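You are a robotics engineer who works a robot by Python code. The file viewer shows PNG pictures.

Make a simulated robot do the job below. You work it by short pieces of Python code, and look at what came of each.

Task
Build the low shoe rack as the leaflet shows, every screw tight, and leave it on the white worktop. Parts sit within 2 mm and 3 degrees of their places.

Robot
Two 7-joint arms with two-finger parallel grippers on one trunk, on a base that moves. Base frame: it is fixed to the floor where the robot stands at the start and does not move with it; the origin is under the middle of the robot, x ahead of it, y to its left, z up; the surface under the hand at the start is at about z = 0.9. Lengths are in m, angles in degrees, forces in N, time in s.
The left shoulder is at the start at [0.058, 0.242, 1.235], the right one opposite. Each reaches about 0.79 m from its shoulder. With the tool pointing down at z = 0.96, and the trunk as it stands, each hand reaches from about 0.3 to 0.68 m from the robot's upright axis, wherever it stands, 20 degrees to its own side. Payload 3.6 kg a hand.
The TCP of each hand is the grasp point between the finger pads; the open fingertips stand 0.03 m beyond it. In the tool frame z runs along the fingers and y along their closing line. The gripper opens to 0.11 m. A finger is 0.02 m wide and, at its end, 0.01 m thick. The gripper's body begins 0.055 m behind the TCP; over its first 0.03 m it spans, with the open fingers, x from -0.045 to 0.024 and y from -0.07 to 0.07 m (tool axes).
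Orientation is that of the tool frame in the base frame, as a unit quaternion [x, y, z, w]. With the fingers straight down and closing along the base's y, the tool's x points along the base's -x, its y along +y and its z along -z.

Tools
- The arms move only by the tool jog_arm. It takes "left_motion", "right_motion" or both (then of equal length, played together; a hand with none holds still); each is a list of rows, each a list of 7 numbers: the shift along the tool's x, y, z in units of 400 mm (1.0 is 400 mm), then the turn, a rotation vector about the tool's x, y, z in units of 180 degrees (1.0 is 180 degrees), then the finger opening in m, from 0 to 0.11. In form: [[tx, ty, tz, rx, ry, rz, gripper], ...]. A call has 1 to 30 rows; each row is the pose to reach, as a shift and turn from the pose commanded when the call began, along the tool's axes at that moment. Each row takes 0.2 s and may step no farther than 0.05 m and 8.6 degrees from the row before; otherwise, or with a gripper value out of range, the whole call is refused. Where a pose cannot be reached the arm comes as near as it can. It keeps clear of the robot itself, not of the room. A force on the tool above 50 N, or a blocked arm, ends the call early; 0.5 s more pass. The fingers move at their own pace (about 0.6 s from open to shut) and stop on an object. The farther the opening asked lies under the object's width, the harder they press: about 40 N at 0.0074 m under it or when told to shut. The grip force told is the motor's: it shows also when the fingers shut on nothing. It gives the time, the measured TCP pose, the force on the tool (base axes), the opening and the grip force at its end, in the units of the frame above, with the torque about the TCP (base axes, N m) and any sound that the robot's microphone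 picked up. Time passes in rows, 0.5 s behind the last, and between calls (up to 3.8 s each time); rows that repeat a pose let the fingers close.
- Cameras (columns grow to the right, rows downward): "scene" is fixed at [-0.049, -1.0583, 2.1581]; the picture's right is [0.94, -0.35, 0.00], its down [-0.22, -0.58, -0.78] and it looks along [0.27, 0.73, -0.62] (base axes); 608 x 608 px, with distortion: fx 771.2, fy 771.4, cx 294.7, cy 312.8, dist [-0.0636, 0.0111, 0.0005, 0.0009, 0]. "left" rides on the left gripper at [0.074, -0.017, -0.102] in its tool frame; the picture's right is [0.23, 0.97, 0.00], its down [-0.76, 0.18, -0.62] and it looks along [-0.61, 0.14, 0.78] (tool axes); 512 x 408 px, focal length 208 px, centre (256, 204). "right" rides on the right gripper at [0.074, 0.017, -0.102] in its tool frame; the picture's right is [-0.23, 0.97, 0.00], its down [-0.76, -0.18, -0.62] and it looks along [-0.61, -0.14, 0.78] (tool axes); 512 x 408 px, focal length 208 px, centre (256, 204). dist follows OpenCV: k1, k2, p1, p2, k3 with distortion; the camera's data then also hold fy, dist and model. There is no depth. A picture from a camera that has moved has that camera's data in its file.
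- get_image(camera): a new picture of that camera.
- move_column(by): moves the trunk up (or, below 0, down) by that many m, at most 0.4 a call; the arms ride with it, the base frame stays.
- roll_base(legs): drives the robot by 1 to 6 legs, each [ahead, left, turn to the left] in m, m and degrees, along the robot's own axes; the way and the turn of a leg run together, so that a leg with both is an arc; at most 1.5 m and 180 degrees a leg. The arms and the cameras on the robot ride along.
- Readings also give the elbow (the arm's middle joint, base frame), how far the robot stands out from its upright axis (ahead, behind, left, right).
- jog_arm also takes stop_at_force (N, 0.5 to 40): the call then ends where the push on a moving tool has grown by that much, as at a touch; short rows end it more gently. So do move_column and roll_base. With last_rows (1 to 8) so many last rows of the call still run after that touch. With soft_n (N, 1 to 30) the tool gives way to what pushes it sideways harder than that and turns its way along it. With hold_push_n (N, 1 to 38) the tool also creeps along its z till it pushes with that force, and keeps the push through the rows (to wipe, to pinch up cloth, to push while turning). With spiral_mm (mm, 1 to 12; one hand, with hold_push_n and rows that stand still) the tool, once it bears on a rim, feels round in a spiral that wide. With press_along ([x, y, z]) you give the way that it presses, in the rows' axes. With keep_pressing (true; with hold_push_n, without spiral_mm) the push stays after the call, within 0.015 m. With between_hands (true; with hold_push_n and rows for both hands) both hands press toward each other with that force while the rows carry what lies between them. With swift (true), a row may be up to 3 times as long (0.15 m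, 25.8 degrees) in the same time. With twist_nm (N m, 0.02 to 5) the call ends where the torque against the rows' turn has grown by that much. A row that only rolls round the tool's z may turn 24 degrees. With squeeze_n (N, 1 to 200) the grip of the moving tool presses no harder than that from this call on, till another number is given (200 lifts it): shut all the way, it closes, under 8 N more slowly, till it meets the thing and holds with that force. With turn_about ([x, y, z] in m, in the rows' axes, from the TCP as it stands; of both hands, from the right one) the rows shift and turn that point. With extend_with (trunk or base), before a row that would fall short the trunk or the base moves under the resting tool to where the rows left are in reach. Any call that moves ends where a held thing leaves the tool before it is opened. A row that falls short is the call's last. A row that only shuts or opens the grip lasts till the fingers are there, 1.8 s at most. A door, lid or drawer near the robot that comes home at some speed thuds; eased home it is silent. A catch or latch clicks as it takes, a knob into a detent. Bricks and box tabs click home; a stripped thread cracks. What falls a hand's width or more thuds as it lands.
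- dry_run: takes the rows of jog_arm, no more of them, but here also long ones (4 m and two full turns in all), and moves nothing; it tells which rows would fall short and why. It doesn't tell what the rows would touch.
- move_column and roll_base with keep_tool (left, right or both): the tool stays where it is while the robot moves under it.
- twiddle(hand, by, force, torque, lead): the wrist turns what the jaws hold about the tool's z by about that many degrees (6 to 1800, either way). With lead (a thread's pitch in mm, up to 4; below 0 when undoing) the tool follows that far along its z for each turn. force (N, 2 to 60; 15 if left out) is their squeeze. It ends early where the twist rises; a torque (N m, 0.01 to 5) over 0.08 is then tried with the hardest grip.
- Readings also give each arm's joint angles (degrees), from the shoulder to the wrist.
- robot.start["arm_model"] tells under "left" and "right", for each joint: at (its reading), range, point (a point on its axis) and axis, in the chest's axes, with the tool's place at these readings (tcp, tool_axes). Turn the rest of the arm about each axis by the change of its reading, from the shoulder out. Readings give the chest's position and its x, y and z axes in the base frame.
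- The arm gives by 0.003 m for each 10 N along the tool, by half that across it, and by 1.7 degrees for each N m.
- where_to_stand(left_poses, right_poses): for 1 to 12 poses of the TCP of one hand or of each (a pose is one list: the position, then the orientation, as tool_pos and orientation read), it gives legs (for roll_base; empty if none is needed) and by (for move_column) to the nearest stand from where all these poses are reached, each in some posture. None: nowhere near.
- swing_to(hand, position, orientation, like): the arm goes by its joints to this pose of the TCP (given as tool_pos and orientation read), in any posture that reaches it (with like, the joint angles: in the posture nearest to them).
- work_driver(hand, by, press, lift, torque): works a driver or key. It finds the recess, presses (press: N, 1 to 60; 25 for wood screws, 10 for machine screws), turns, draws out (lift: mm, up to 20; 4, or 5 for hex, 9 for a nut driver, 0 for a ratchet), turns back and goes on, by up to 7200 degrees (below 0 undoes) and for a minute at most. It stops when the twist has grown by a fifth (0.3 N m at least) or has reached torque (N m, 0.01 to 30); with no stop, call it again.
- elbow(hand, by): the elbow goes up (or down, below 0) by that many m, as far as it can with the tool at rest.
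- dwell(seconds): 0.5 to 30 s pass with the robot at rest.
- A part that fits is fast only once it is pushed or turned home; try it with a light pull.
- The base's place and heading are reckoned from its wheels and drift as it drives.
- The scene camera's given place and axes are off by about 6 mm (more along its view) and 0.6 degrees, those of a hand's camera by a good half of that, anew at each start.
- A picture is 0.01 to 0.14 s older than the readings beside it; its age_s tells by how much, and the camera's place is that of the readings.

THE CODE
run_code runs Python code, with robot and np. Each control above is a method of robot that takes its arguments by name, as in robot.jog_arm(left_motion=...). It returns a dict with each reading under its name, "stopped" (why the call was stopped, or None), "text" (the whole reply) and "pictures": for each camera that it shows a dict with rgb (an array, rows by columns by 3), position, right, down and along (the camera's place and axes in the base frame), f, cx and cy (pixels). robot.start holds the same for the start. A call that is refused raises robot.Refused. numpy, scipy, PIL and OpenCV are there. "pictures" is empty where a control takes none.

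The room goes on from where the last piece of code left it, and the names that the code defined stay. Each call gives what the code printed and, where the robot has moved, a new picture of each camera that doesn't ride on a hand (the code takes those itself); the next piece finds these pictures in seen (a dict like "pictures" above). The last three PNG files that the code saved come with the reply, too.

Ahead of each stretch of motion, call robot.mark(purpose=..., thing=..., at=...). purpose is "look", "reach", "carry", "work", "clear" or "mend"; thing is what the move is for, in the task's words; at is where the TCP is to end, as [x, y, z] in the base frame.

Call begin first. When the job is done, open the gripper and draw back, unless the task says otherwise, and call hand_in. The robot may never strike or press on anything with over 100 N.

Request:
begin()

```text
The code runs in /workdir/runs/start0.
time: 0.0
left_tool_pos: [0.3946, 0.4032, 1.1552]
left_orientation: [-0.001, 1.0, 0.001, 0.0]
left_wrist_force: [0.1, -0.3, 0.7]
left_moment: [-0.01, -0.01, 0.02]
left_finger_gap: 0.1099
left_finger_force: 0.0
left_joint angles: [-8.6, 120.3, 16.1, 111.1, 145.8, -94.8, 55.3]
left_elbow: [0.1248, 0.506, 1.3873]
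right_tool_pos: [0.4104, -0.0348, 1.1766]
right_orientation: [0.0, 1.0, -0.001, -0.001]
right_wrist_force: [0.5, 0.3, -0.3]
right_moment: [-0.05, 0.01, 0.0]
right_finger_gap: 0.1102
right_finger_force: 0.1
right_joint angles: [121.2, 19.0, -95.3, 100.7, -100.6, 107.7, -134.1]
right_elbow: [0.3368, -0.317, 1.3587]
trunk travel left (down, up): [-0.35, 0.413]
robot x, y, heading: [0.0018, -0.0018, -0.0]
stands out: [0.469, 0.27, 0.584, 0.372]
chest position: [0.0385, 0.0001, 1.2369]
chest axes: [[0.9943, 0.0, -0.1068], [0.0, 1.0, -0.0002], [0.1068, 0.0002, 0.9943]]
at 0 s; pictures: scene
```

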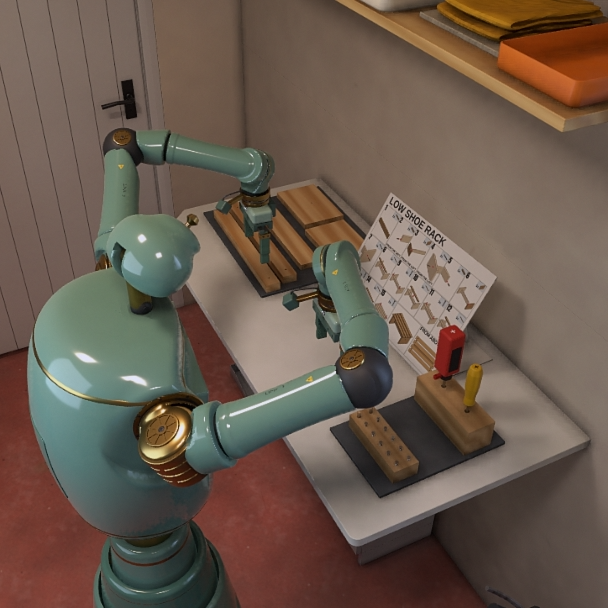

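```python
from PIL import Image
import cv2, json
def save(p,name,scale=1):
    im=Image.fromarray(np.asarray(p['rgb']).astype(np.uint8))
    if scale!=1: im=im.resize((int(im.width*scale),int(im.height*scale)),Image.LANCZOS)
    im.save(name)
print(robot.start.keys())
pics={}
for c in ['scene','left','right']:
    r=robot.get_image(camera=c)
    p=r['pictures'][c]; pics[c]=p
    print({k:v for k,v in p.items() if k!='rgb'})
    save(p,c+'0.png',2)
print(robot.start['arm_model'])
print([m for m in dir(robot) if not m.startswith('_')])
```

```text
dict_keys(['stopped', 'text', 'time', 'left_tool_pos', 'left_orientation', 'left_wrist_force', 'left_moment', 'left_finger_gap', 'left_finger_force', 'left_joint angles', 'left_elbow', 'right_tool_pos', 'right_orientation', 'right_wrist_force', 'right_moment', 'right_finger_gap', 'right_finger_force', 'right_joint angles', 'right_elbow', 'trunk travel left (down, up)', 'robot x, y, heading', 'stands out', 'chest position', 'chest axes', 'pictures', 'arm_model'])
{'position': array([-0.049 , -1.0583,  2.1581]), 'right': array([ 0.9368, -0.35  ,  0.    ]), 'down': array([-0.218 , -0.5836, -0.7822]), 'along': array([ 0.2738,  0.7328, -0.623 ]), 'f': 771.2, 'cx': 294.7, 'cy': 312.8, 'fy': 771.4, 'dist': array([-0.0636,  0.0111,  0.0005,  0.0009,  0.    ]), 'model': 'radial', 'age_s': 0.024}
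{'position': array([0.3214, 0.3849, 1.2572]), 'right': array([-2.278e-01,  9.737e-01,  4.000e-04]), 'down': array([0.7604, 0.1777, 0.6247]), 'along': array([ 0.6082,  0.1426, -0.7809]), 'f': 207.9, 'cx': 256.0, 'cy': 204.0, 'age_s': 0.033}
{'position': array([ 0.3368, -0.019 ,  1.2785]), 'right': array([2.262e-01, 9.741e-01, 7.000e-04]), 'down': array([ 0.7619, -0.1773,  0.623 ]), 'along': array([ 0.6069, -0.1405, -0.7823]), 'f': 207.9, 'cx': 256.0, 'cy': 204.0, 'age_s': 0.052}
{'left': {'at': [-8.58, 120.27, 16.07, 111.08, 145.79, -94.79, 55.26], 'range': [[-66.0, 170.0], [-23.0, 147.0], [-147.0, 147.0], [2.0, 144.0], [-164.0, 164.0], [-164.0, 164.0], [-172.0, 172.0]], 'point': [[0.0194, 0.1735, 0.0002], [0.0194, 0.2415, 0.0003], [0.0264, 0.3223, 0.0469], [0.0716, 0.5069, 0.1585], [0.1662, 0.4883, 0.1646], [0.3411, 0.402, 0.1465], [0.347, 0.402, 0.0919]], 'axis': [[0.0, -1.0, -0.0002], [0.9889, 0.0, -0.1488], [-0.075, -0.8636, -0.4986], [0.1502, 0.4845, -0.8618], [-0.8929, 0.4407, 0.0921], [-0.7608, -0.4944, 0.4205], [-0.1077, -0.0005, 0.9942]], 'slides': [False, False, False, False, False, False, False], 'tcp': [0.3615, 0.4021, -0.0424], 'tool_axes': [[-0.9942, -0.0009, -0.1077], [-0.001, 1.0, 0.0004], [0.1077, 0.0005, -0.9942]]}, 'right': {'at': [121.17, 18.99, -95.28, 100.72, -100.56, 107.73, -134.06], 'range': [[-66.0, 170.0], [-23.0, 147.0], [-147.0, 147.0], [2.0, 144.0], [-164.0, 164.0], [-164.0, 164.0], [-172.0, 172.0]], 'point': [[0.0194, -0.1739, 0.0002], [0.0194, -0.2419, 0.0002], [0.0951, -0.2724, 0.046], [0.2813, -0.316, 0.1556], [0.3217, -0.2293, 0.1698], [0.3548, -0.0363, 0.1691], [0.3606, -0.0363, 0.1144]], 'axis': [[0.0, -1.0, -0.0002], [0.5179, 0.0001, -0.8554], [0.8089, -0.3254, 0.4897], [-0.4901, 0.0869, 0.8673], [0.1686, 0.9857, -0.0035], [-0.5659, 0.6023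, -0.5631], [0.1061, 0.0005, -0.9944]], 'slides': [False, False, False, False, False, False, False], 'tcp': [0.3749, -0.0362, -0.0199], 'tool_axes': [[-0.9944, -0.0003, -0.1061], [-0.0004, 1.0, 0.0004], [0.1061, 0.0005, -0.9944]]}}
['Refused', 'start']
at 0 s; pictures: scene0.png, left0.png, right0.png
```

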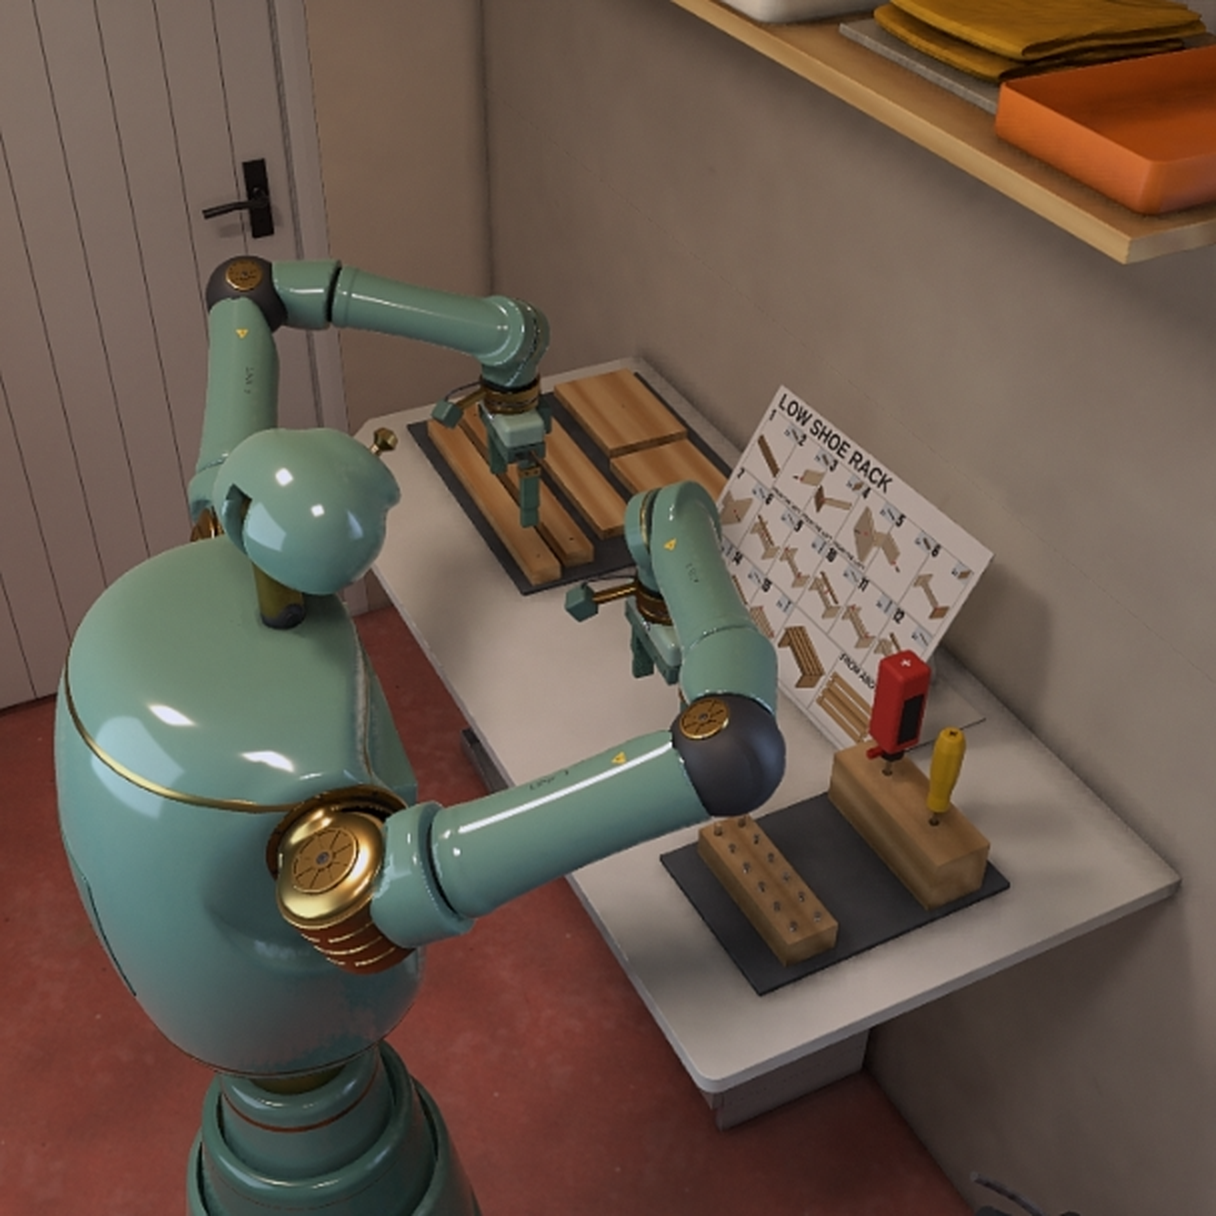

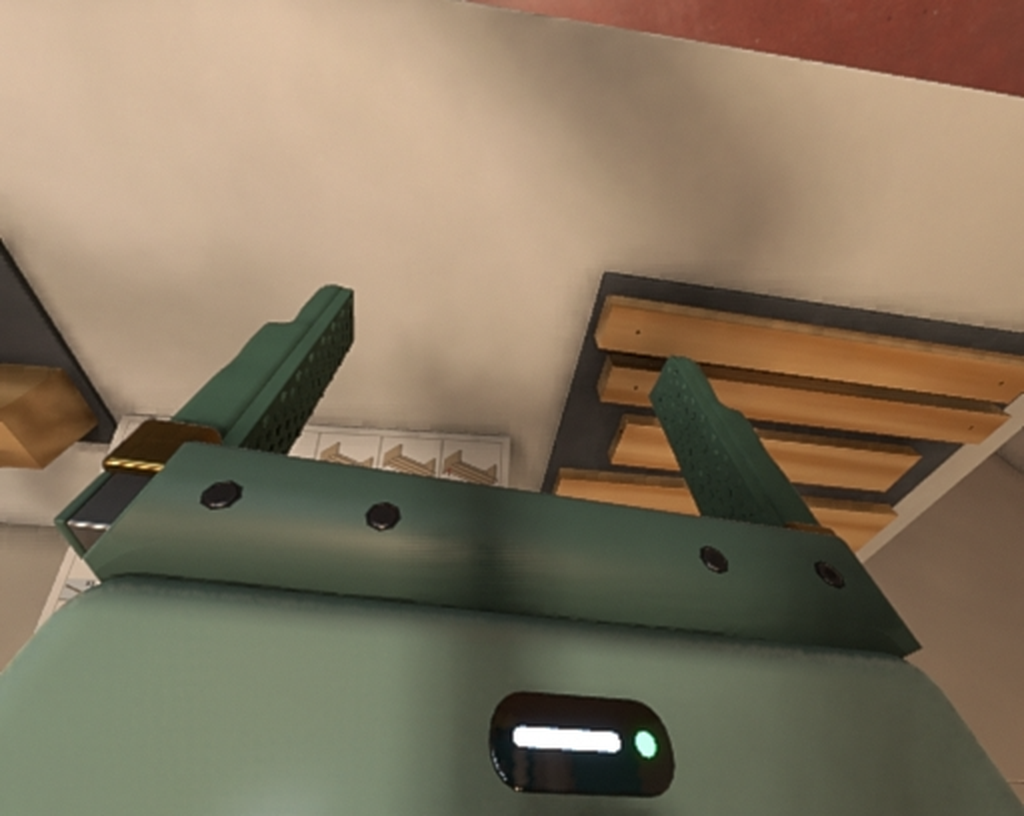

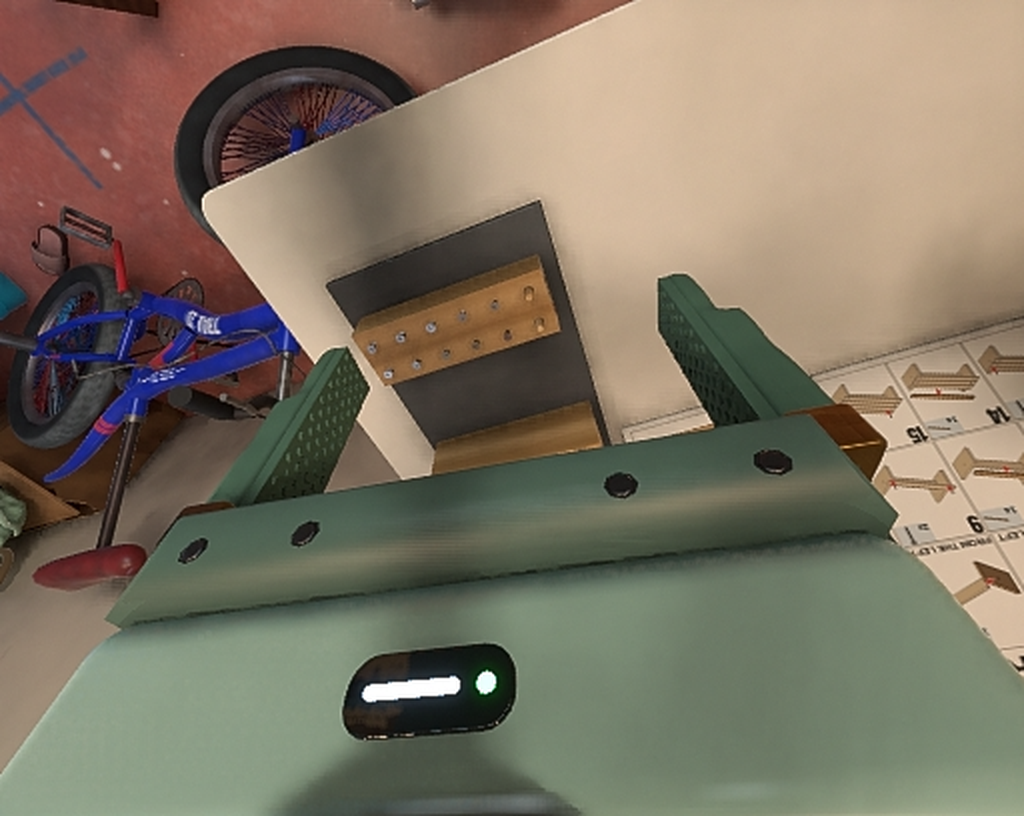

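```python
from scipy.spatial.transform import Rotation as Rot, Slerp
np.set_printoptions(precision=4,suppress=True,linewidth=160)
def camR(p): 
    M=np.stack([p['right'],p['down'],p['along']],1).astype(float)
    U,_,Vt=np.linalg.svd(M); return U@Vt
def ray(p,u,v):
    fy=p.get('fy',p['f'])
    if 'dist' in p:
        K=np.array([[p['f'],0,p['cx']],[0,fy,p['cy']],[0,0,1]])
        xy=cv2.undistortPoints(np.array([[[u,v]]],float),K,np.array(p['dist'],float))[0,0]
    else: xy=np.array([(u-p['cx'])/p['f'],(v-p['cy'])/fy])
    d=camR(p)@np.array([xy[0],xy[1],1.0]); return d/np.linalg.norm(d)
def onz(p,u,v,z):
    d=ray(p,u,v); o=np.array(p['position']); return o+d*(z-o[2])/d[2]
def proj(p,P):
    P=np.atleast_2d(np.array(P,float)); q=(P-np.array(p['position']))@camR(p)
    x=q[:,0]/q[:,2]; y=q[:,1]/q[:,2]
    if 'dist' in p:
        k1,k2,p1,p2,k3=p['dist']; r2=x*x+y*y; s=1+k1*r2+k2*r2**2+k3*r2**3
        x,y=x*s+2*p1*x*y+p2*(r2+2*x*x), y*s+p1*(r2+2*y*y)+2*p2*x*y
    return np.stack([p['f']*x+p['cx'],p.get('fy',p['f'])*y+p['cy']],1)
def tri(obs):
    A=np.zeros((3,3));b=np.zeros(3)
    for p,u,v in obs:
        d=ray(p,u,v);M=np.eye(3)-np.outer(d,d);A+=M;b+=M@np.array(p['position'])
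    X=np.linalg.solve(A,b)
    return X,[np.round(proj(p,X)[0]-[u,v],1) for p,u,v in obs]
def crop(p,x0,y0,x1,y1,s,name,rot=False):
    im=Image.fromarray(np.asarray(p['rgb']).astype(np.uint8)).crop((x0,y0,x1,y1)).resize(((x1-x0)*s,(y1-y0)*s),Image.BICUBIC)
    if rot: im=im.rotate(180)
    im.save(name)
S=pics['scene'];L=pics['left'];Rr=pics['right']
for n,(u,v) in dict(tableFR=(355,545),tableBR=(590,440),tableBL=(318,178),tableFL=(180,212),matL1=(203,212),matL2=(262,297),matL3=(319,186),matR1=(330,429),matR2=(380,497),matR3=(505,442),leafB=(432,376)).items():
    print(n,onz(S,u,v,0.9))
print(tri([(S,262,297),(L,302.5,136)]))
print(tri([(S,330,429),(Rr,270,100.5)]))
print(tri([(S,380,497),(Rr,163.5,142)]))
crop(S,340,180,510,400,6,'a.png')
crop(S,190,170,380,310,6,'b.png')
crop(S,320,310,520,510,6,'c.png')
```

```text
tableFR [ 0.3627 -0.2847  0.9   ]
tableBR [ 0.9526 -0.2227  0.9   ]
tableBL [0.8319 1.0758 0.9   ]
tableFL [0.344  1.0241 0.9   ]
matL1 [0.4118 0.9984 0.9   ]
matL2 [0.4454 0.5161 0.9   ]
matL3 [0.8147 1.0239 0.9   ]
matR1 [0.4329 0.0092 0.9   ]
matR2 [ 0.4562 -0.1983  0.9   ]
matR3 [ 0.7743 -0.1606  0.9   ]
leafB [0.7254 0.0813 0.9   ]
(array([0.4317, 0.4879, 0.9215]), [array([-1.7,  0.7]), array([-1.1,  3. ])])
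(array([ 0.4181, -0.0153,  0.9289]), [array([-1.6,  0.4]), array([0. , 2.6])])
(array([ 0.444 , -0.2127,  0.9203]), [array([-1.8,  0.8]), array([0.6, 2.2])])
at 0 s; pictures: a.png, b.png, c.png
```

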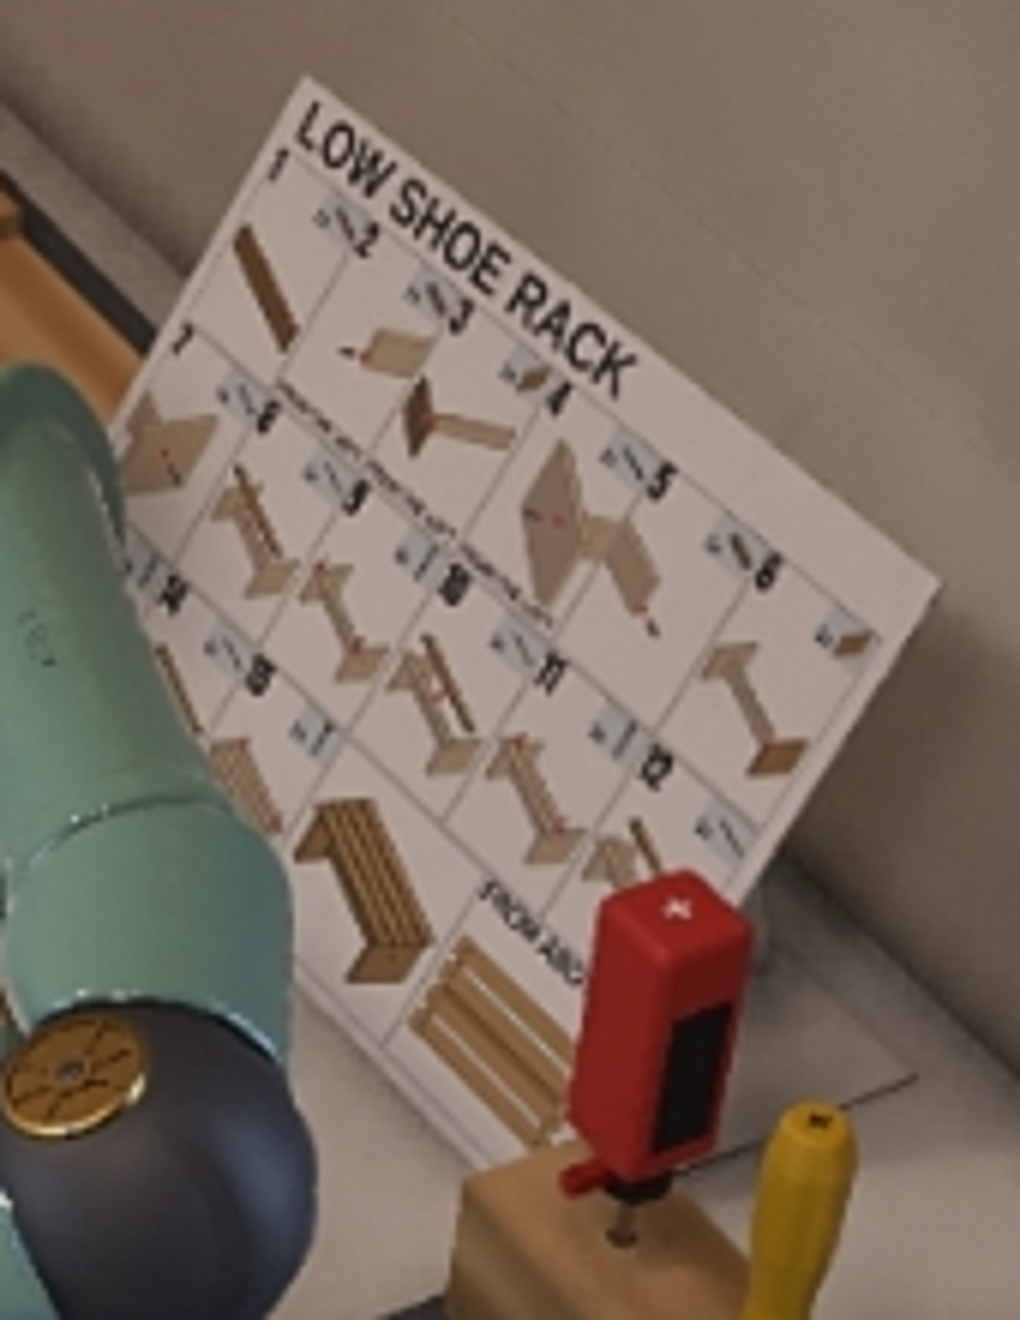

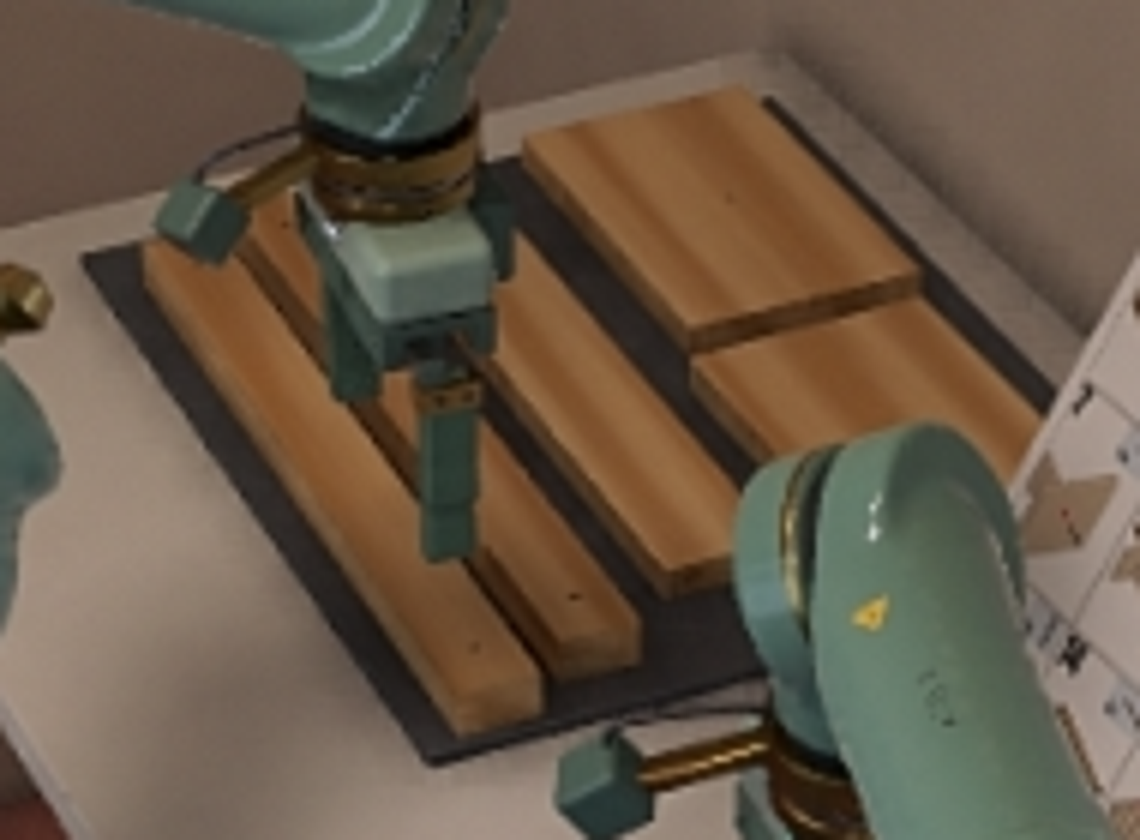

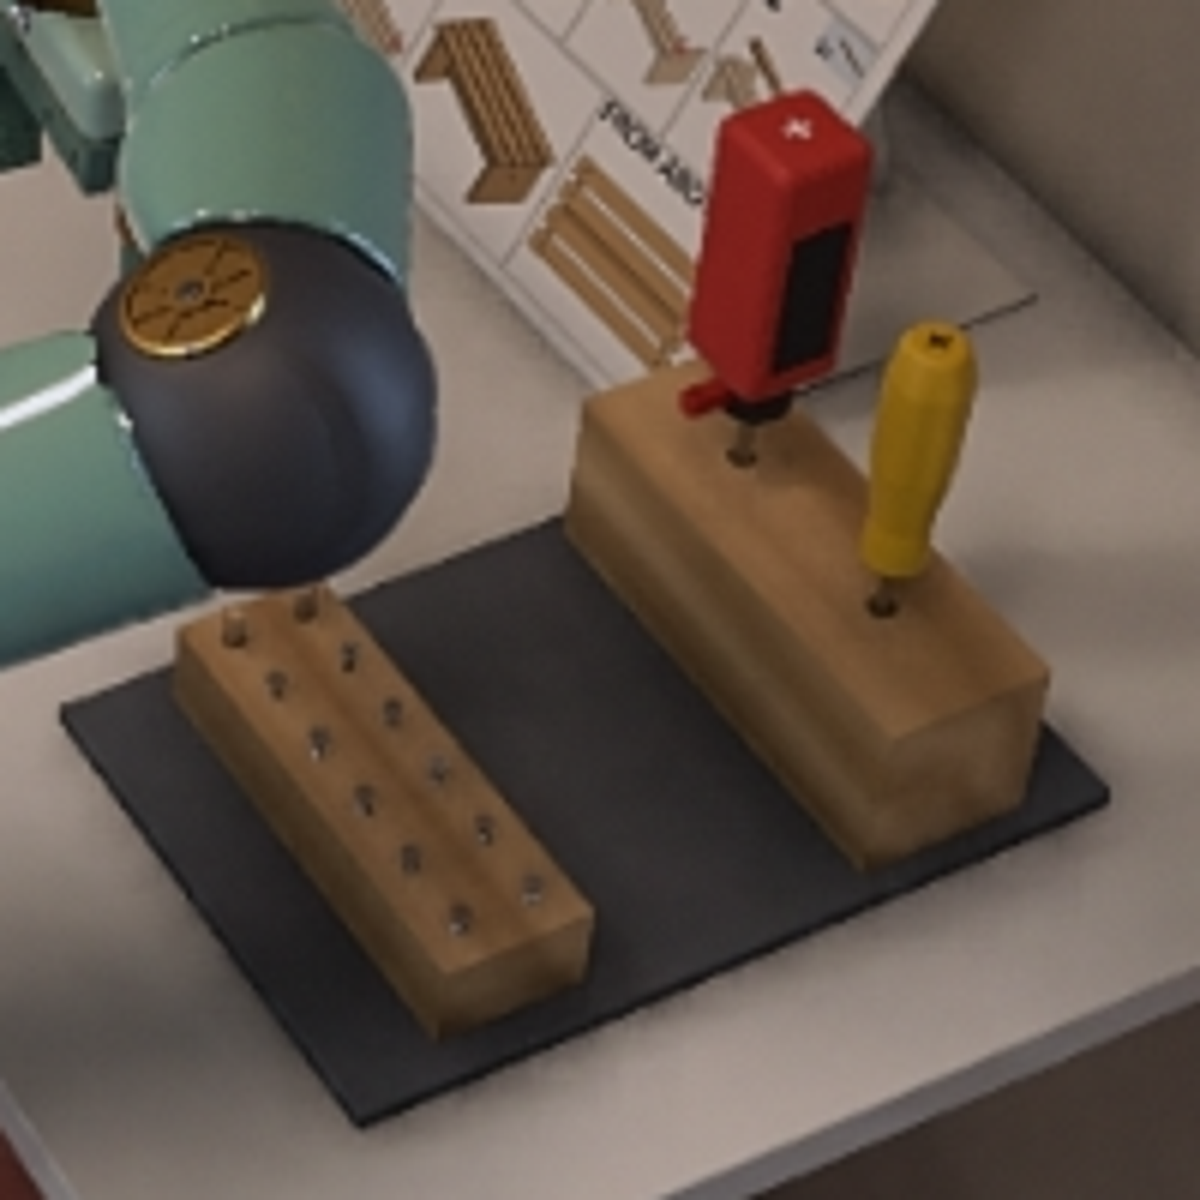

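```python
print(tri([(L,61,208),(Rr,312,214)]))
print(onz(L,255,218,0.9),onz(L,61,208,0.9),onz(Rr,312,214,0.9))
for z in [1.1,1.12,1.14,1.16,1.18]:
    print(z,onz(S,391,192.5,z),onz(S,497,277,z))
for u,v in [(300,0),(512,48)]: print(onz(L,u,v,0.9))
for u,v in [(318,0),(103,97)]: print(onz(Rr,u,v,0.9))
crop(Rr,380,140,512,340,6,'a.png',True)
crop(L,270,120,512,290,5,'b.png',True)
crop(Rr,150,90,320,240,7,'c.png',True)
```

```text
(array([0.6941, 0.0384, 0.9061]), [array([ 0.4, -2.8]), array([0.7, 2.5])])
[0.6407 0.4574 0.9   ] [0.7098 0.0286 0.9   ] [0.6913 0.0381 0.9   ]
1.1 [0.8494 0.5905 1.1   ] [0.9083 0.1465 1.1   ]
1.12 [0.8324 0.5594 1.12  ] [0.8902 0.1237 1.12  ]
1.14 [0.8154 0.5282 1.14  ] [0.8721 0.1009 1.14  ]
1.16 [0.7984 0.497  1.16  ] [0.854  0.0782 1.16  ]
1.18 [0.7814 0.4659 1.18  ] [0.8359 0.0554 1.18  ]
[0.2737 0.4296 0.9   ]
[0.2519 0.7304 0.9   ]
[0.3169 0.069  0.9   ]
[ 0.3534 -0.2818  0.9   ]
at 0 s; pictures: a.png, b.png, c.png
```

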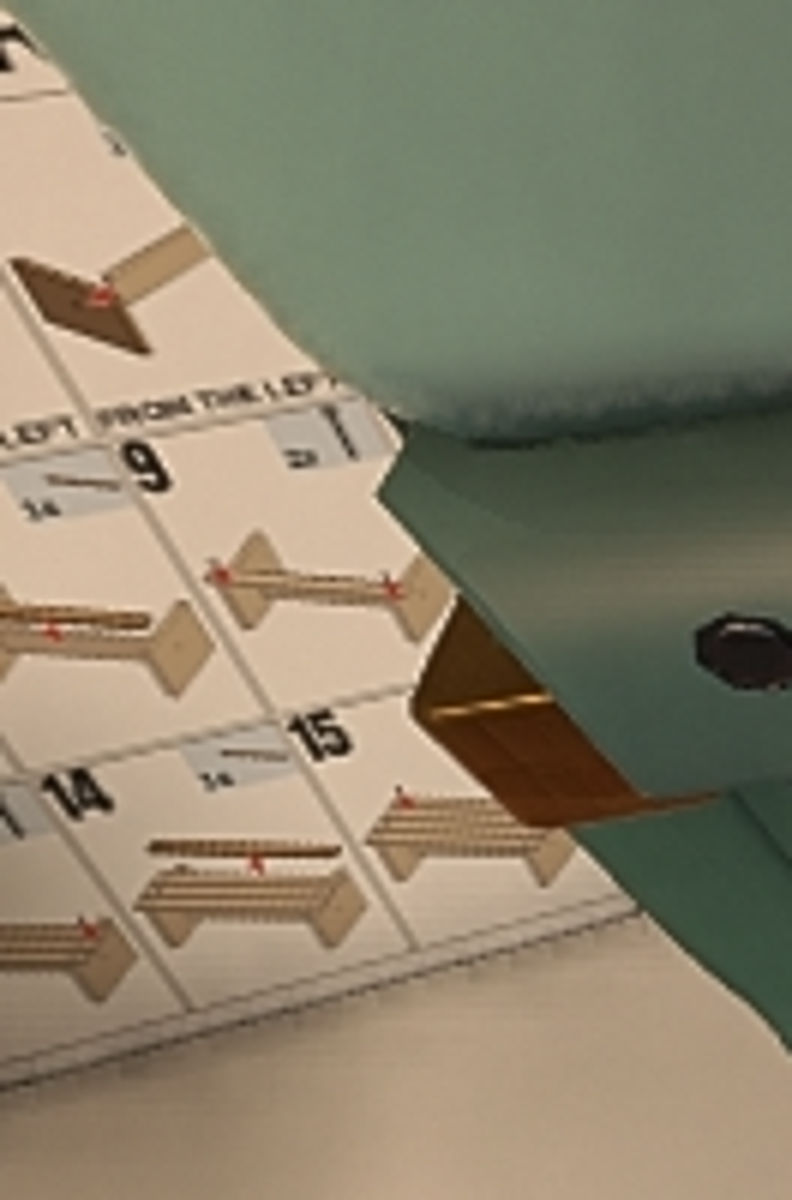

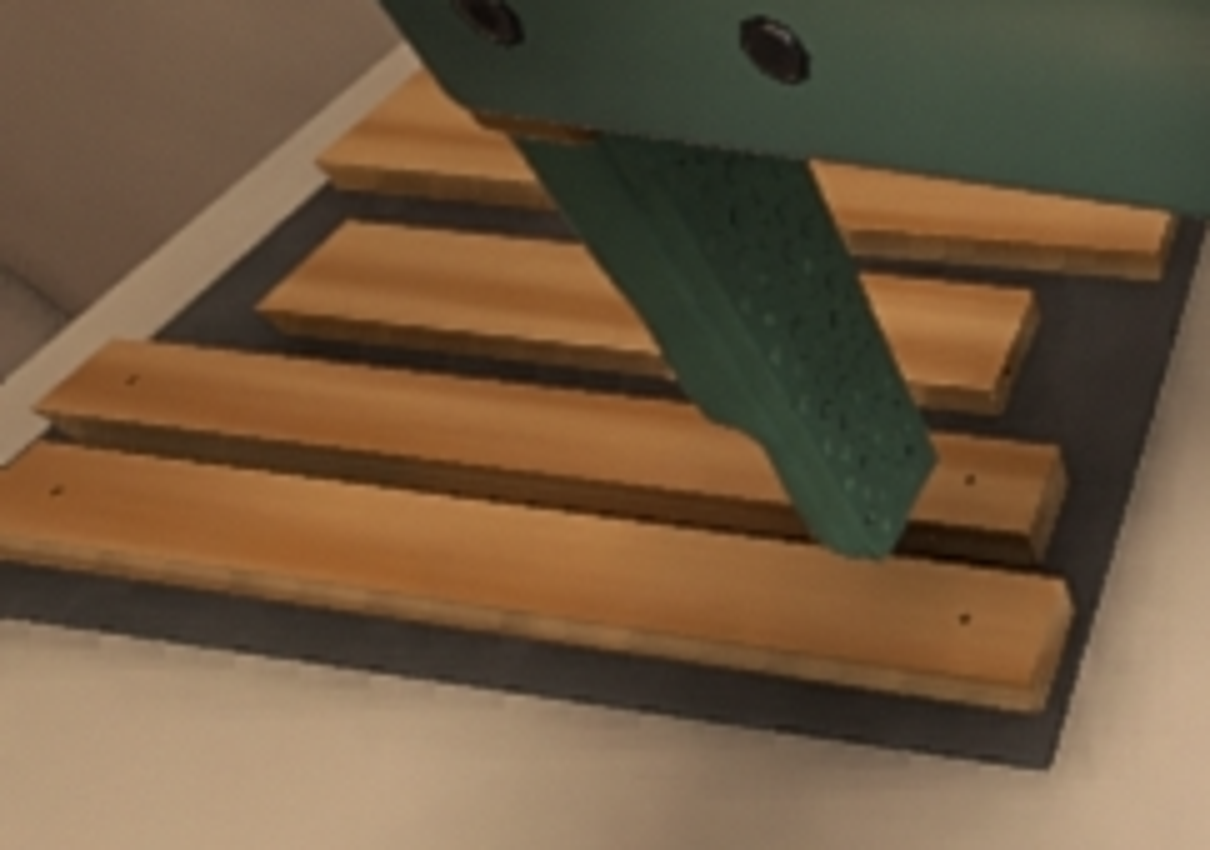

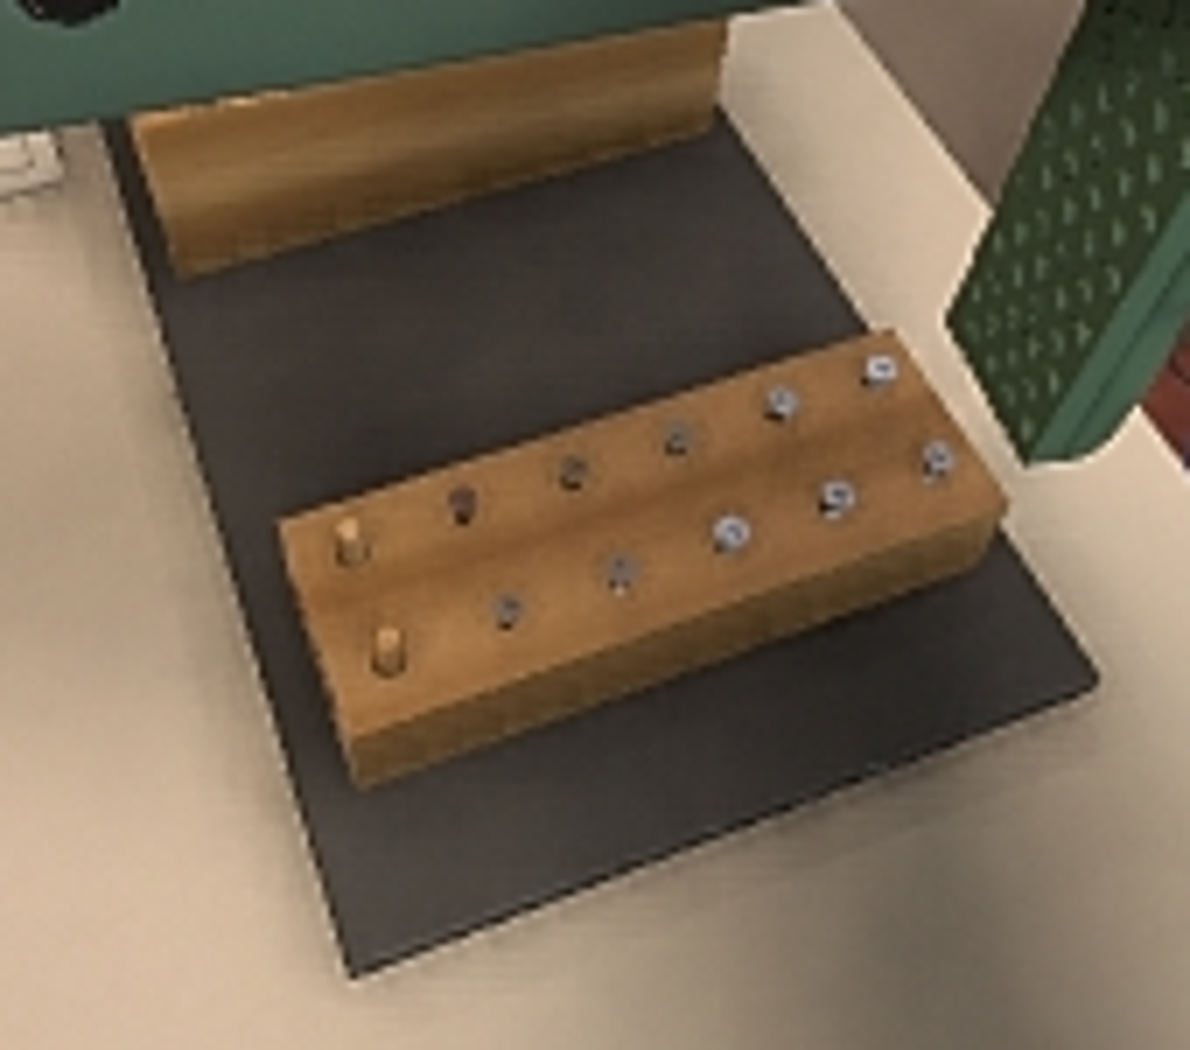

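```python
helper='''
import numpy as np, cv2
from PIL import Image
from scipy.spatial.transform import Rotation as Rot, Slerp
def unit(v):
    v=np.array(v,float); return v/np.linalg.norm(v)
def Rzy(z,y):
    z=unit(z); y=np.array(y,float); y=unit(y-z*(y@z)); return Rot.from_matrix(np.stack([np.cross(y,z),y,z],1))
def Rzx(z,x):
    z=unit(z); x=np.array(x,float); x=unit(x-z*(x@z)); return Rot.from_matrix(np.stack([x,np.cross(z,x),z],1))
'''
exec(helper)
last=robot.start
LOG=[]
def upd(r):
    global last
    if 'left_tool_pos' in r: last=r
    LOG.append({k:v for k,v in r.items() if k!='pictures'})
    return r
def tp(h): return np.array(last[h+'_tool_pos'],float)
def tR(h): return Rot.from_quat(last[h+'_orientation'])
GRIP={'left':0.11,'right':0.11}
def show(r,hands=('left','right')):
    print('t',r.get('time'),'stopped:',r.get('stopped'))
    for h in hands:
        print(' ',h,np.array(r[h+'_tool_pos']),np.array(r[h+'_orientation']),'F',r[h+'_wrist_force'],'M',r[h+'_moment'],'gap',r[h+'_finger_gap'],r[h+'_finger_force'],'q',r[h+'_joint angles'])
    known=('time','left_','right_','trunk travel','robot x','stands out','chest')
    for l in r['text'].split('\n'):
        if not l.startswith(known): print('  |',l)
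def path(h,wps,step=0.04,ang=7.5,blend=0.03,start=None,ease=True,n=None):
    """wps: list of (pos,Rot or None,grip or None) -> list of absolute (pos,Rot,grip), corners rounded"""
    p0,R0=(tp(h),tR(h)) if start is None else start
    P=[np.array(p0,float)];Q=[R0];G=[GRIP[h]]
    for w in wps:
        P.append(np.array(w[0],float) if w[0] is not None else P[-1]);Q.append(w[1] if len(w)>1 and w[1] is not None else Q[-1]);G.append(w[2] if len(w)>2 and w[2] is not None else G[-1])
    d=[max(np.linalg.norm(P[i+1]-P[i])/step,np.degrees((Q[i].inv()*Q[i+1]).magnitude())/ang,1e-3) for i in range(len(wps))]
    s=np.r_[0,np.cumsum(d)];T=s[-1];P=np.array(P);sl=Slerp(s,Rot.concatenate(Q))
    N=n or max(1,int(np.ceil(T+(1.0 if ease and T>1.5 else 0))))
    if ease and N>=3:
        w=np.ones(N);w[0]=0.55;w[-1]=0.45
    else: w=np.ones(N)
    ts=np.cumsum(w)/w.sum()*T
    out=[]
    for t in ts:
        t=min(t,T); b=min(blend/step,t,T-t)
        tt=np.linspace(t-b,t+b,9)
        p=np.array([np.interp(tt,s,P[:,k]).mean() for k in range(3)])
        out.append((p,sl(t),float(np.interp(t,s,G))))
    return out
def torows(h,ab,start=None):
    p0,R0=(tp(h),tR(h)) if start is None else start
    rows=[];prev=np.zeros(3)
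    for p,R,g in ab:
        rv=(R0.inv()*R).as_rotvec()
        a=np.linalg.norm(rv)
        if a>1e-6:
            alt=rv*(a-2*np.pi)/a
            if np.linalg.norm(alt-prev)<np.linalg.norm(rv-prev): rv=alt
        prev=rv
        rows.append([*(R0.inv().apply(p-p0)/0.4),*(rv/np.pi),float(np.clip(g,0,0.11))])
    return [[float(x) for x in r] for r in rows]
def play(left=None,right=None,quiet=False,**kw):
    ab={h:a for h,a in (('left',left),('right',right)) if a is not None}
    N=max(len(a) for a in ab.values())
    for h in ab: ab[h]=list(ab[h])+[ab[h][-1]]*(N-len(ab[h]))
    i=0;starts={h:None for h in ab}
    k=int(np.ceil(N/30)); m=int(np.ceil(N/k))
    while i<N:
        args={h+'_motion':torows(h,ab[h][i:i+m],starts[h]) for h in ab}
        r=upd(robot.jog_arm(**args,**kw))
        for h in ab:
            GRIP[h]=ab[h][min(i+m,N)-1][2]
        i+=m
        if r['stopped']: break
    if not quiet: show(r,list(ab))
    return r
def go(h,wps,step=0.04,ang=7.5,blend=0.03,hold=0,**kw):
    a=path(h,wps,step,ang,blend); a+= [a[-1]]*hold
    return play(**{h:a},**kw)
def dry(left=None,right=None):
    args={}
    for h,a in (('left',left),('right',right)):
        if a is not None:
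            if len(a)>30: a=[a[int(i)] for i in np.round(np.linspace(0,len(a)-1,30))]
            args[h+'_motion']=torows(h,a)
    r=robot.dry_run(**args); print(r['text']); return r
PICS=[]
def shot(c,name=None,scale=2,rot=True):
    r=robot.get_image(camera=c); p=r['pictures'][c]
    p['cam']=c
    if c!='scene': p['tp']=tp(c); p['tR']=tR(c)
    PICS.append(p); p['id']=len(PICS)-1
    if name:
        im=Image.fromarray(np.asarray(p['rgb']).astype(np.uint8)); im=im.resize((im.width*scale,im.height*scale),Image.BICUBIC)
        im.save(name)
    return p
CAMT={}
for h,p in (('left',L),('right',Rr)):
    CAMT[h]=(tR(h).inv().apply(p['position']-tp(h)),tR(h).inv().as_matrix()@camR(p)); print(h,CAMT[h])
    p['cam']=h;p['tp']=tp(h);p['tR']=tR(h)
def virt(h,pos,R):
    M=R.as_matrix()@CAMT[h][1]
    return dict(position=np.array(pos)+R.apply(CAMT[h][0]),right=M[:,0],down=M[:,1],along=M[:,2],f=207.9,cx=256.,cy=204.)
LB=np.array([0.670,0.248,0.9]); Lup=unit([0.467,0.053,0.883]); Lrt=unit([0.115,-0.993,0]); Ln=np.cross(Lrt,Lup); print(Ln)
corn=[LB+a*Lrt+b*Lup for a,b in [(-.21,0),(.21,0),(.21,.3),(-.21,.3)]]
def viewpose(s,d,tilt,a=0):
    al=Rot.from_rotvec(Lrt*np.radians(tilt)).apply(-Ln); dn=Rot.from_rotvec(Lrt*np.radians(tilt)).apply(Lup)
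    M=np.stack([np.cross(dn,al),dn,al],1); R=Rot.from_matrix(M@CAMT['left'][1].T)
    c=LB+s*Lup+d*Ln+a*Lrt
    return c-R.apply(CAMT['left'][0]),R
for s,d,t in [(0.26,0.25,14),(0.26,0.2,14),(0.17,0.2,14)]:
    p,R=viewpose(s,d,t); print(p,R.apply([0,0,1]),'tip clearance',(p+R.apply([0,0,0.03])-LB)@Ln); print(proj(virt('left',p,R),corn))
    dry(left=path('left',[(p,R)]))
```

```text
left (array([ 0.0732, -0.0179, -0.102 ]), array([[ 0.2259, -0.7608, -0.6085],
       [ 0.9742,  0.1774,  0.1398],
       [ 0.0016, -0.6243,  0.7812]]))
right (array([ 0.0738,  0.0156, -0.1018]), array([[-0.2262, -0.7606, -0.6085],
       [ 0.9741, -0.1786, -0.1389],
       [-0.003 , -0.6241,  0.7813]]))
[-0.8769 -0.1016  0.4699]
[0.6931 0.2515 1.2116] [ 0.6023  0.072  -0.795 ] tip clearance 0.09855497087132123
[[ 498.9241 -158.1513]
 [  12.9446 -157.6284]
 [  82.8676  186.3274]
 [ 429.023   185.9549]]
left hand would fall short: row 10 (row 10: joint 1, 2 at its end (1 is at the shoulder); short by 0.013 m and 1.0 degrees; another posture of the arm reaches the last pose; with extend_with the robot looks for a place from which the rows are in reach)
[0.7369 0.2566 1.1881] [ 0.6023  0.072  -0.795 ] tip clearance 0.04855502876819365
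[[ 588.8003 -272.9346]
 [ -76.939  -272.2182]
 [  41.6536  194.4625]
 [ 470.2376  194.0013]]
left hand would fall short: row 10, 11 (row 10: joint 1, 2 at its end (1 is at the shoulder); short by 0.04 m and 4.0 degrees; another posture of the arm reaches the last pose; with extend_with the robot looks for a place from which the rows are in reach)
[0.6949 0.2518 1.1087] [ 0.6023  0.072  -0.795 ] tip clearance 0.04855502876819355
[[541.4156 -86.3195]
 [-29.5424 -85.7051]
 [ 62.3461 275.891 ]
 [449.5502 275.4744]]
left hand would fall short: row 10 (row 10: joint 1, 2 at its end (1 is at the shoulder); short by 0.013 m and 1.0 degrees; another posture of the arm reaches the last pose; with extend_with the robot looks for a place from which the rows are in reach)
at 0 s; pictures: scene
```

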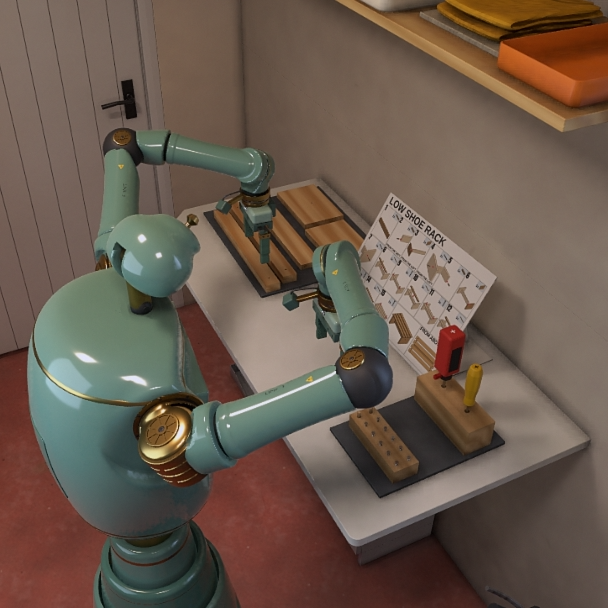

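```python
from scipy.optimize import least_squares
AM=robot.start['arm_model']
def chest(r=None):
    r=r or last
    A=np.array(r['chest axes'],float).T; U,_,Vt=np.linalg.svd(A)
    return np.array(r['chest position'],float),U@Vt
def rotm(a,t):
    K=np.array([[0,-a[2],a[1]],[a[2],0,-a[0]],[-a[1],a[0],0]]); return np.eye(3)+np.sin(t)*K+(1-np.cos(t))*K@K
AMn={h:dict(at=np.array(AM[h]['at']),pt=np.array(AM[h]['point']),ax=np.array([unit(a) for a in AM[h]['axis']]),rg=np.array(AM[h]['range']),tcp=np.array(AM[h]['tcp']),ta=np.array(AM[h]['tool_axes']).T) for h in AM}
def fk(h,q,ch=None,full=False):
    m=AMn[h]; c,C=ch or chest(); R=C.copy(); t=c.copy(); pts=[];axs=[]
    for i in range(7):
        pts.append(R@m['pt'][i]+t); axs.append(R@m['ax'][i])
        Ri=rotm(m['ax'][i],np.radians(q[i]-m['at'][i])); t=t+R@(m['pt'][i]-Ri@m['pt'][i]); R=R@Ri
    if full: return R@m['tcp']+t,R@m['ta'],np.array(pts),np.array(axs)
    return R@m['tcp']+t,R@m['ta']
def ik(h,p,Rt,q0,ch=None,iters=80,margin=3):
    q=np.array(q0,float); Rt=Rt.as_matrix(); rg=AMn[h]['rg']
    for it in range(iters):
        x,R,pts,axs=fk(h,q,ch,True)
        e=np.r_[p-x,0.25*Rot.from_matrix(Rt@R.T).as_rotvec()]
        if np.linalg.norm(e)<2e-4: break
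        J=np.vstack([np.cross(axs,x-pts).T,0.25*axs.T])
        for k in range(3):
            dq=J.T@np.linalg.solve(J@J.T+3e-4*np.eye(6),e); dq=np.degrees(dq); dq*=min(1,15/np.abs(dq).max())
            bad=((q+dq<rg[:,0]+margin)|(q+dq>rg[:,1]-margin))&(np.abs(J).sum(0)>0)
            if not bad.any(): break
            J[:,bad]=0
        q=np.clip(q+dq,rg[:,0]+margin,rg[:,1]-margin)
    return q,np.linalg.norm(e)
def iks(h,p,Rt,ch=None,n=40,seed=0):
    rng=np.random.default_rng(seed); rg=AMn[h]['rg']; out=[]
    for i in range(n):
        q,e=ik(h,np.array(p,float),Rt,rng.uniform(rg[:,0],rg[:,1])*0.8,ch)
        if e<1e-3: out.append((np.min(np.minimum(q-rg[:,0],rg[:,1]-q)),q,fk(h,q,ch,True)[2][3]))
    out.sort(key=lambda o:-o[0]); return out
for h in ('left','right'):
    x,R,pts,axs=fk(h,last[h+'_joint angles'],None,True); print(x,tp(h)); print(pts)
p,R=viewpose(0.26,0.25,14)
for m,q,e in iks('left',p,R)[:14]: print(round(m),np.round(q),e)
```

```text
[0.3934 0.402  1.1561] [0.3946 0.4032 1.1552]
[[0.0578 0.1736 1.235 ]
 [0.0578 0.2416 1.2351]
 [0.0698 0.3224 1.2807]
 [0.1267 0.5069 1.3869]
 [0.2214 0.4883 1.3828]
 [0.3933 0.4019 1.3461]
 [0.3933 0.4019 1.2912]]
[ 0.4095 -0.0362  1.1772] [ 0.4104 -0.0348  1.1766]
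[[ 0.0578 -0.1738  1.2351]
 [ 0.0578 -0.2418  1.2351]
 [ 0.1379 -0.2723  1.2726]
 [ 0.3347 -0.3159  1.3618]
 [ 0.3765 -0.2292  1.3716]
 [ 0.4094 -0.0363  1.3673]
 [ 0.4094 -0.0363  1.3123]]
52 [112.  31. -95.  66. 100. -85.  55.] [0.33   0.3767 1.3112]
51 [  96.   28.  -63.   66.   86. -103.   56.] [0.3453 0.3654 1.2486]
47 [  89.   24.  -47.   66.   78. -112.   55.] [0.3524 0.3467 1.2184]
45 [  87.   22.  -43.   66.   76. -114.   54.] [0.3542 0.3402 1.2111]
40 [  84.   17.  -32.   66.   69. -119.   52.] [0.3583 0.3199 1.1938]
39 [  83.   16.  -28.   66.   66. -121.   51.] [0.3596 0.3118 1.1886]
32 [  80.    9.  -16.   66.   56. -125.   45.] [0.3627 0.2816 1.175 ]
27 [  79.    4.   -8.   66.   48. -126.   41.] [0.3637 0.2601 1.1701]
22 [  79.   -1.    2.   66.   38. -125.   35.] [0.3639 0.2347 1.1686]
12 [ 80. -11.  19.  65. 114. 121. 118.] [0.3613 0.1886 1.178 ]
10 [  81.  -13.   22.   66.   13. -119.   18.] [0.3602 0.1798 1.1816]
9 [  81.  -14.   22.   66.   12. -119.   18.] [0.3602 0.1791 1.182 ]
8 [ 82. -15.  26.  66. 109. 118. 116.] [0.3592 0.1717 1.1858]
7 [ 133.   21. -140.   66.  127.  -56.   44.] [0.3085 0.3356 1.3976]
at 0 s; pictures: none, as the robot has not moved
```

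```python
def jpath(h,q1,q0=None,n=11,ch=None):
    q0=np.array(last[h+'_joint angles'] if q0 is None else q0)
    for t in np.linspace(0,1,n):
        x,R,pts,_=fk(h,q0+(np.array(q1)-q0)*t,ch,True); print(round(t,2),x,R[:,2],'elbow',pts[3],'clear',round((x+0.03*R[:,2]-LB)@Ln,3))
p,R=viewpose(0.31,0.25,10); print(p); print(proj(virt('left',p,R),corn))
q,e=ik('left',p,R,[105,30,-80,66,95,-93,55]); print(q,e)
jpath('left',q)
```

```text
[0.7137 0.2538 1.2473]
[[ 482.9071 -173.0956]
 [  29.0029 -172.6071]
 [  77.3708  158.8984]
 [ 434.5501  158.514 ]]
[109.1801  20.7684 -78.4468  44.1331  99.9062 -97.1135  45.5037] 0.00011614668814834814
0.0 [0.3934 0.402  1.1561] [ 0.0007  0.0007 -1.    ] elbow [0.1267 0.5069 1.3869] clear 0.333
0.1 [0.4035 0.4664 1.1588] [ 0.1389 -0.0757 -0.9874] elbow [0.0925 0.533  1.345 ] clear 0.316
0.2 [0.4123 0.5135 1.1405] [ 0.2435 -0.1485 -0.9585] elbow [0.0782 0.5487 1.2937] clear 0.293
0.3 [0.4305 0.5363 1.108 ] [ 0.3124 -0.2203 -0.9241] elbow [0.0859 0.5536 1.2414] clear 0.258
0.4 [0.4631 0.5324 1.0731] [ 0.3477 -0.2869 -0.8927] elbow [0.1141 0.5475 1.197 ] clear 0.213
0.5 [0.5088 0.5042 1.0481] [ 0.3553 -0.3374 -0.8717] elbow [0.1581 0.5307 1.1676] clear 0.164
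0.6 [0.5615 0.4582 1.0418] [ 0.3477 -0.3566 -0.8672] elbow [0.2109 0.504  1.1583] clear 0.12
0.7 [0.6136 0.4029 1.0583] [ 0.3439 -0.3298 -0.8792] elbow [0.2641 0.4685 1.1707] clear 0.088
0.8 [0.6591 0.3469 1.0984] [ 0.367  -0.2482 -0.8965] elbow [0.3093 0.4258 1.2035] clear 0.071
0.9 [0.6938 0.2962 1.1615] [ 0.4341 -0.1122 -0.8939] elbow [0.3396 0.3775 1.2518] clear 0.073
1.0 [0.7136 0.2538 1.2473] [ 0.5459  0.0655 -0.8353] elbow [0.3505 0.3254 1.3089] clear 0.098
at 0 s; pictures: none, as the robot has not moved
```

```python
p,R=viewpose(0.30,0.235,10)
q,e=ik('left',p,R,[105,30,-80,66,95,-93,55]); print(p,q,e)
robot.mark(purpose='look',thing='leaflet',at=p.tolist())
r=upd(robot.swing_to(hand='left',position=p.tolist(),orientation=R.as_quat().tolist(),like=q.tolist())); show(r)
A=shot('left'); crop(A,0,0,512,240,3,'a.png',True)
```

```text
[0.7221 0.2548 1.2314] [107.6557  19.6168 -78.3806  41.4891  98.2092 -94.4384  43.1623] 2.1647442678350026e-05
t 4.7 stopped: None
  left [0.7214 0.2543 1.2313] [0.051 0.956 0.05  0.284] F [-0.5, -0.1, 0.0] M [0.03, 0.0, 0.01] gap 0.1099 0.0 q [105.9, 19.7, -74.0, 42.5, 95.0, -96.3, 44.2]
  right [ 0.4106 -0.035   1.1765] [ 0.     1.    -0.001 -0.001] F [0.6, -0.1, 0.1] M [0.03, -0.01, 0.01] gap 0.1102 0.0 q [120.9, 19.0, -95.4, 100.7, -100.6, 107.5, -134.0]
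at 5 s; pictures: scene, a.png
```

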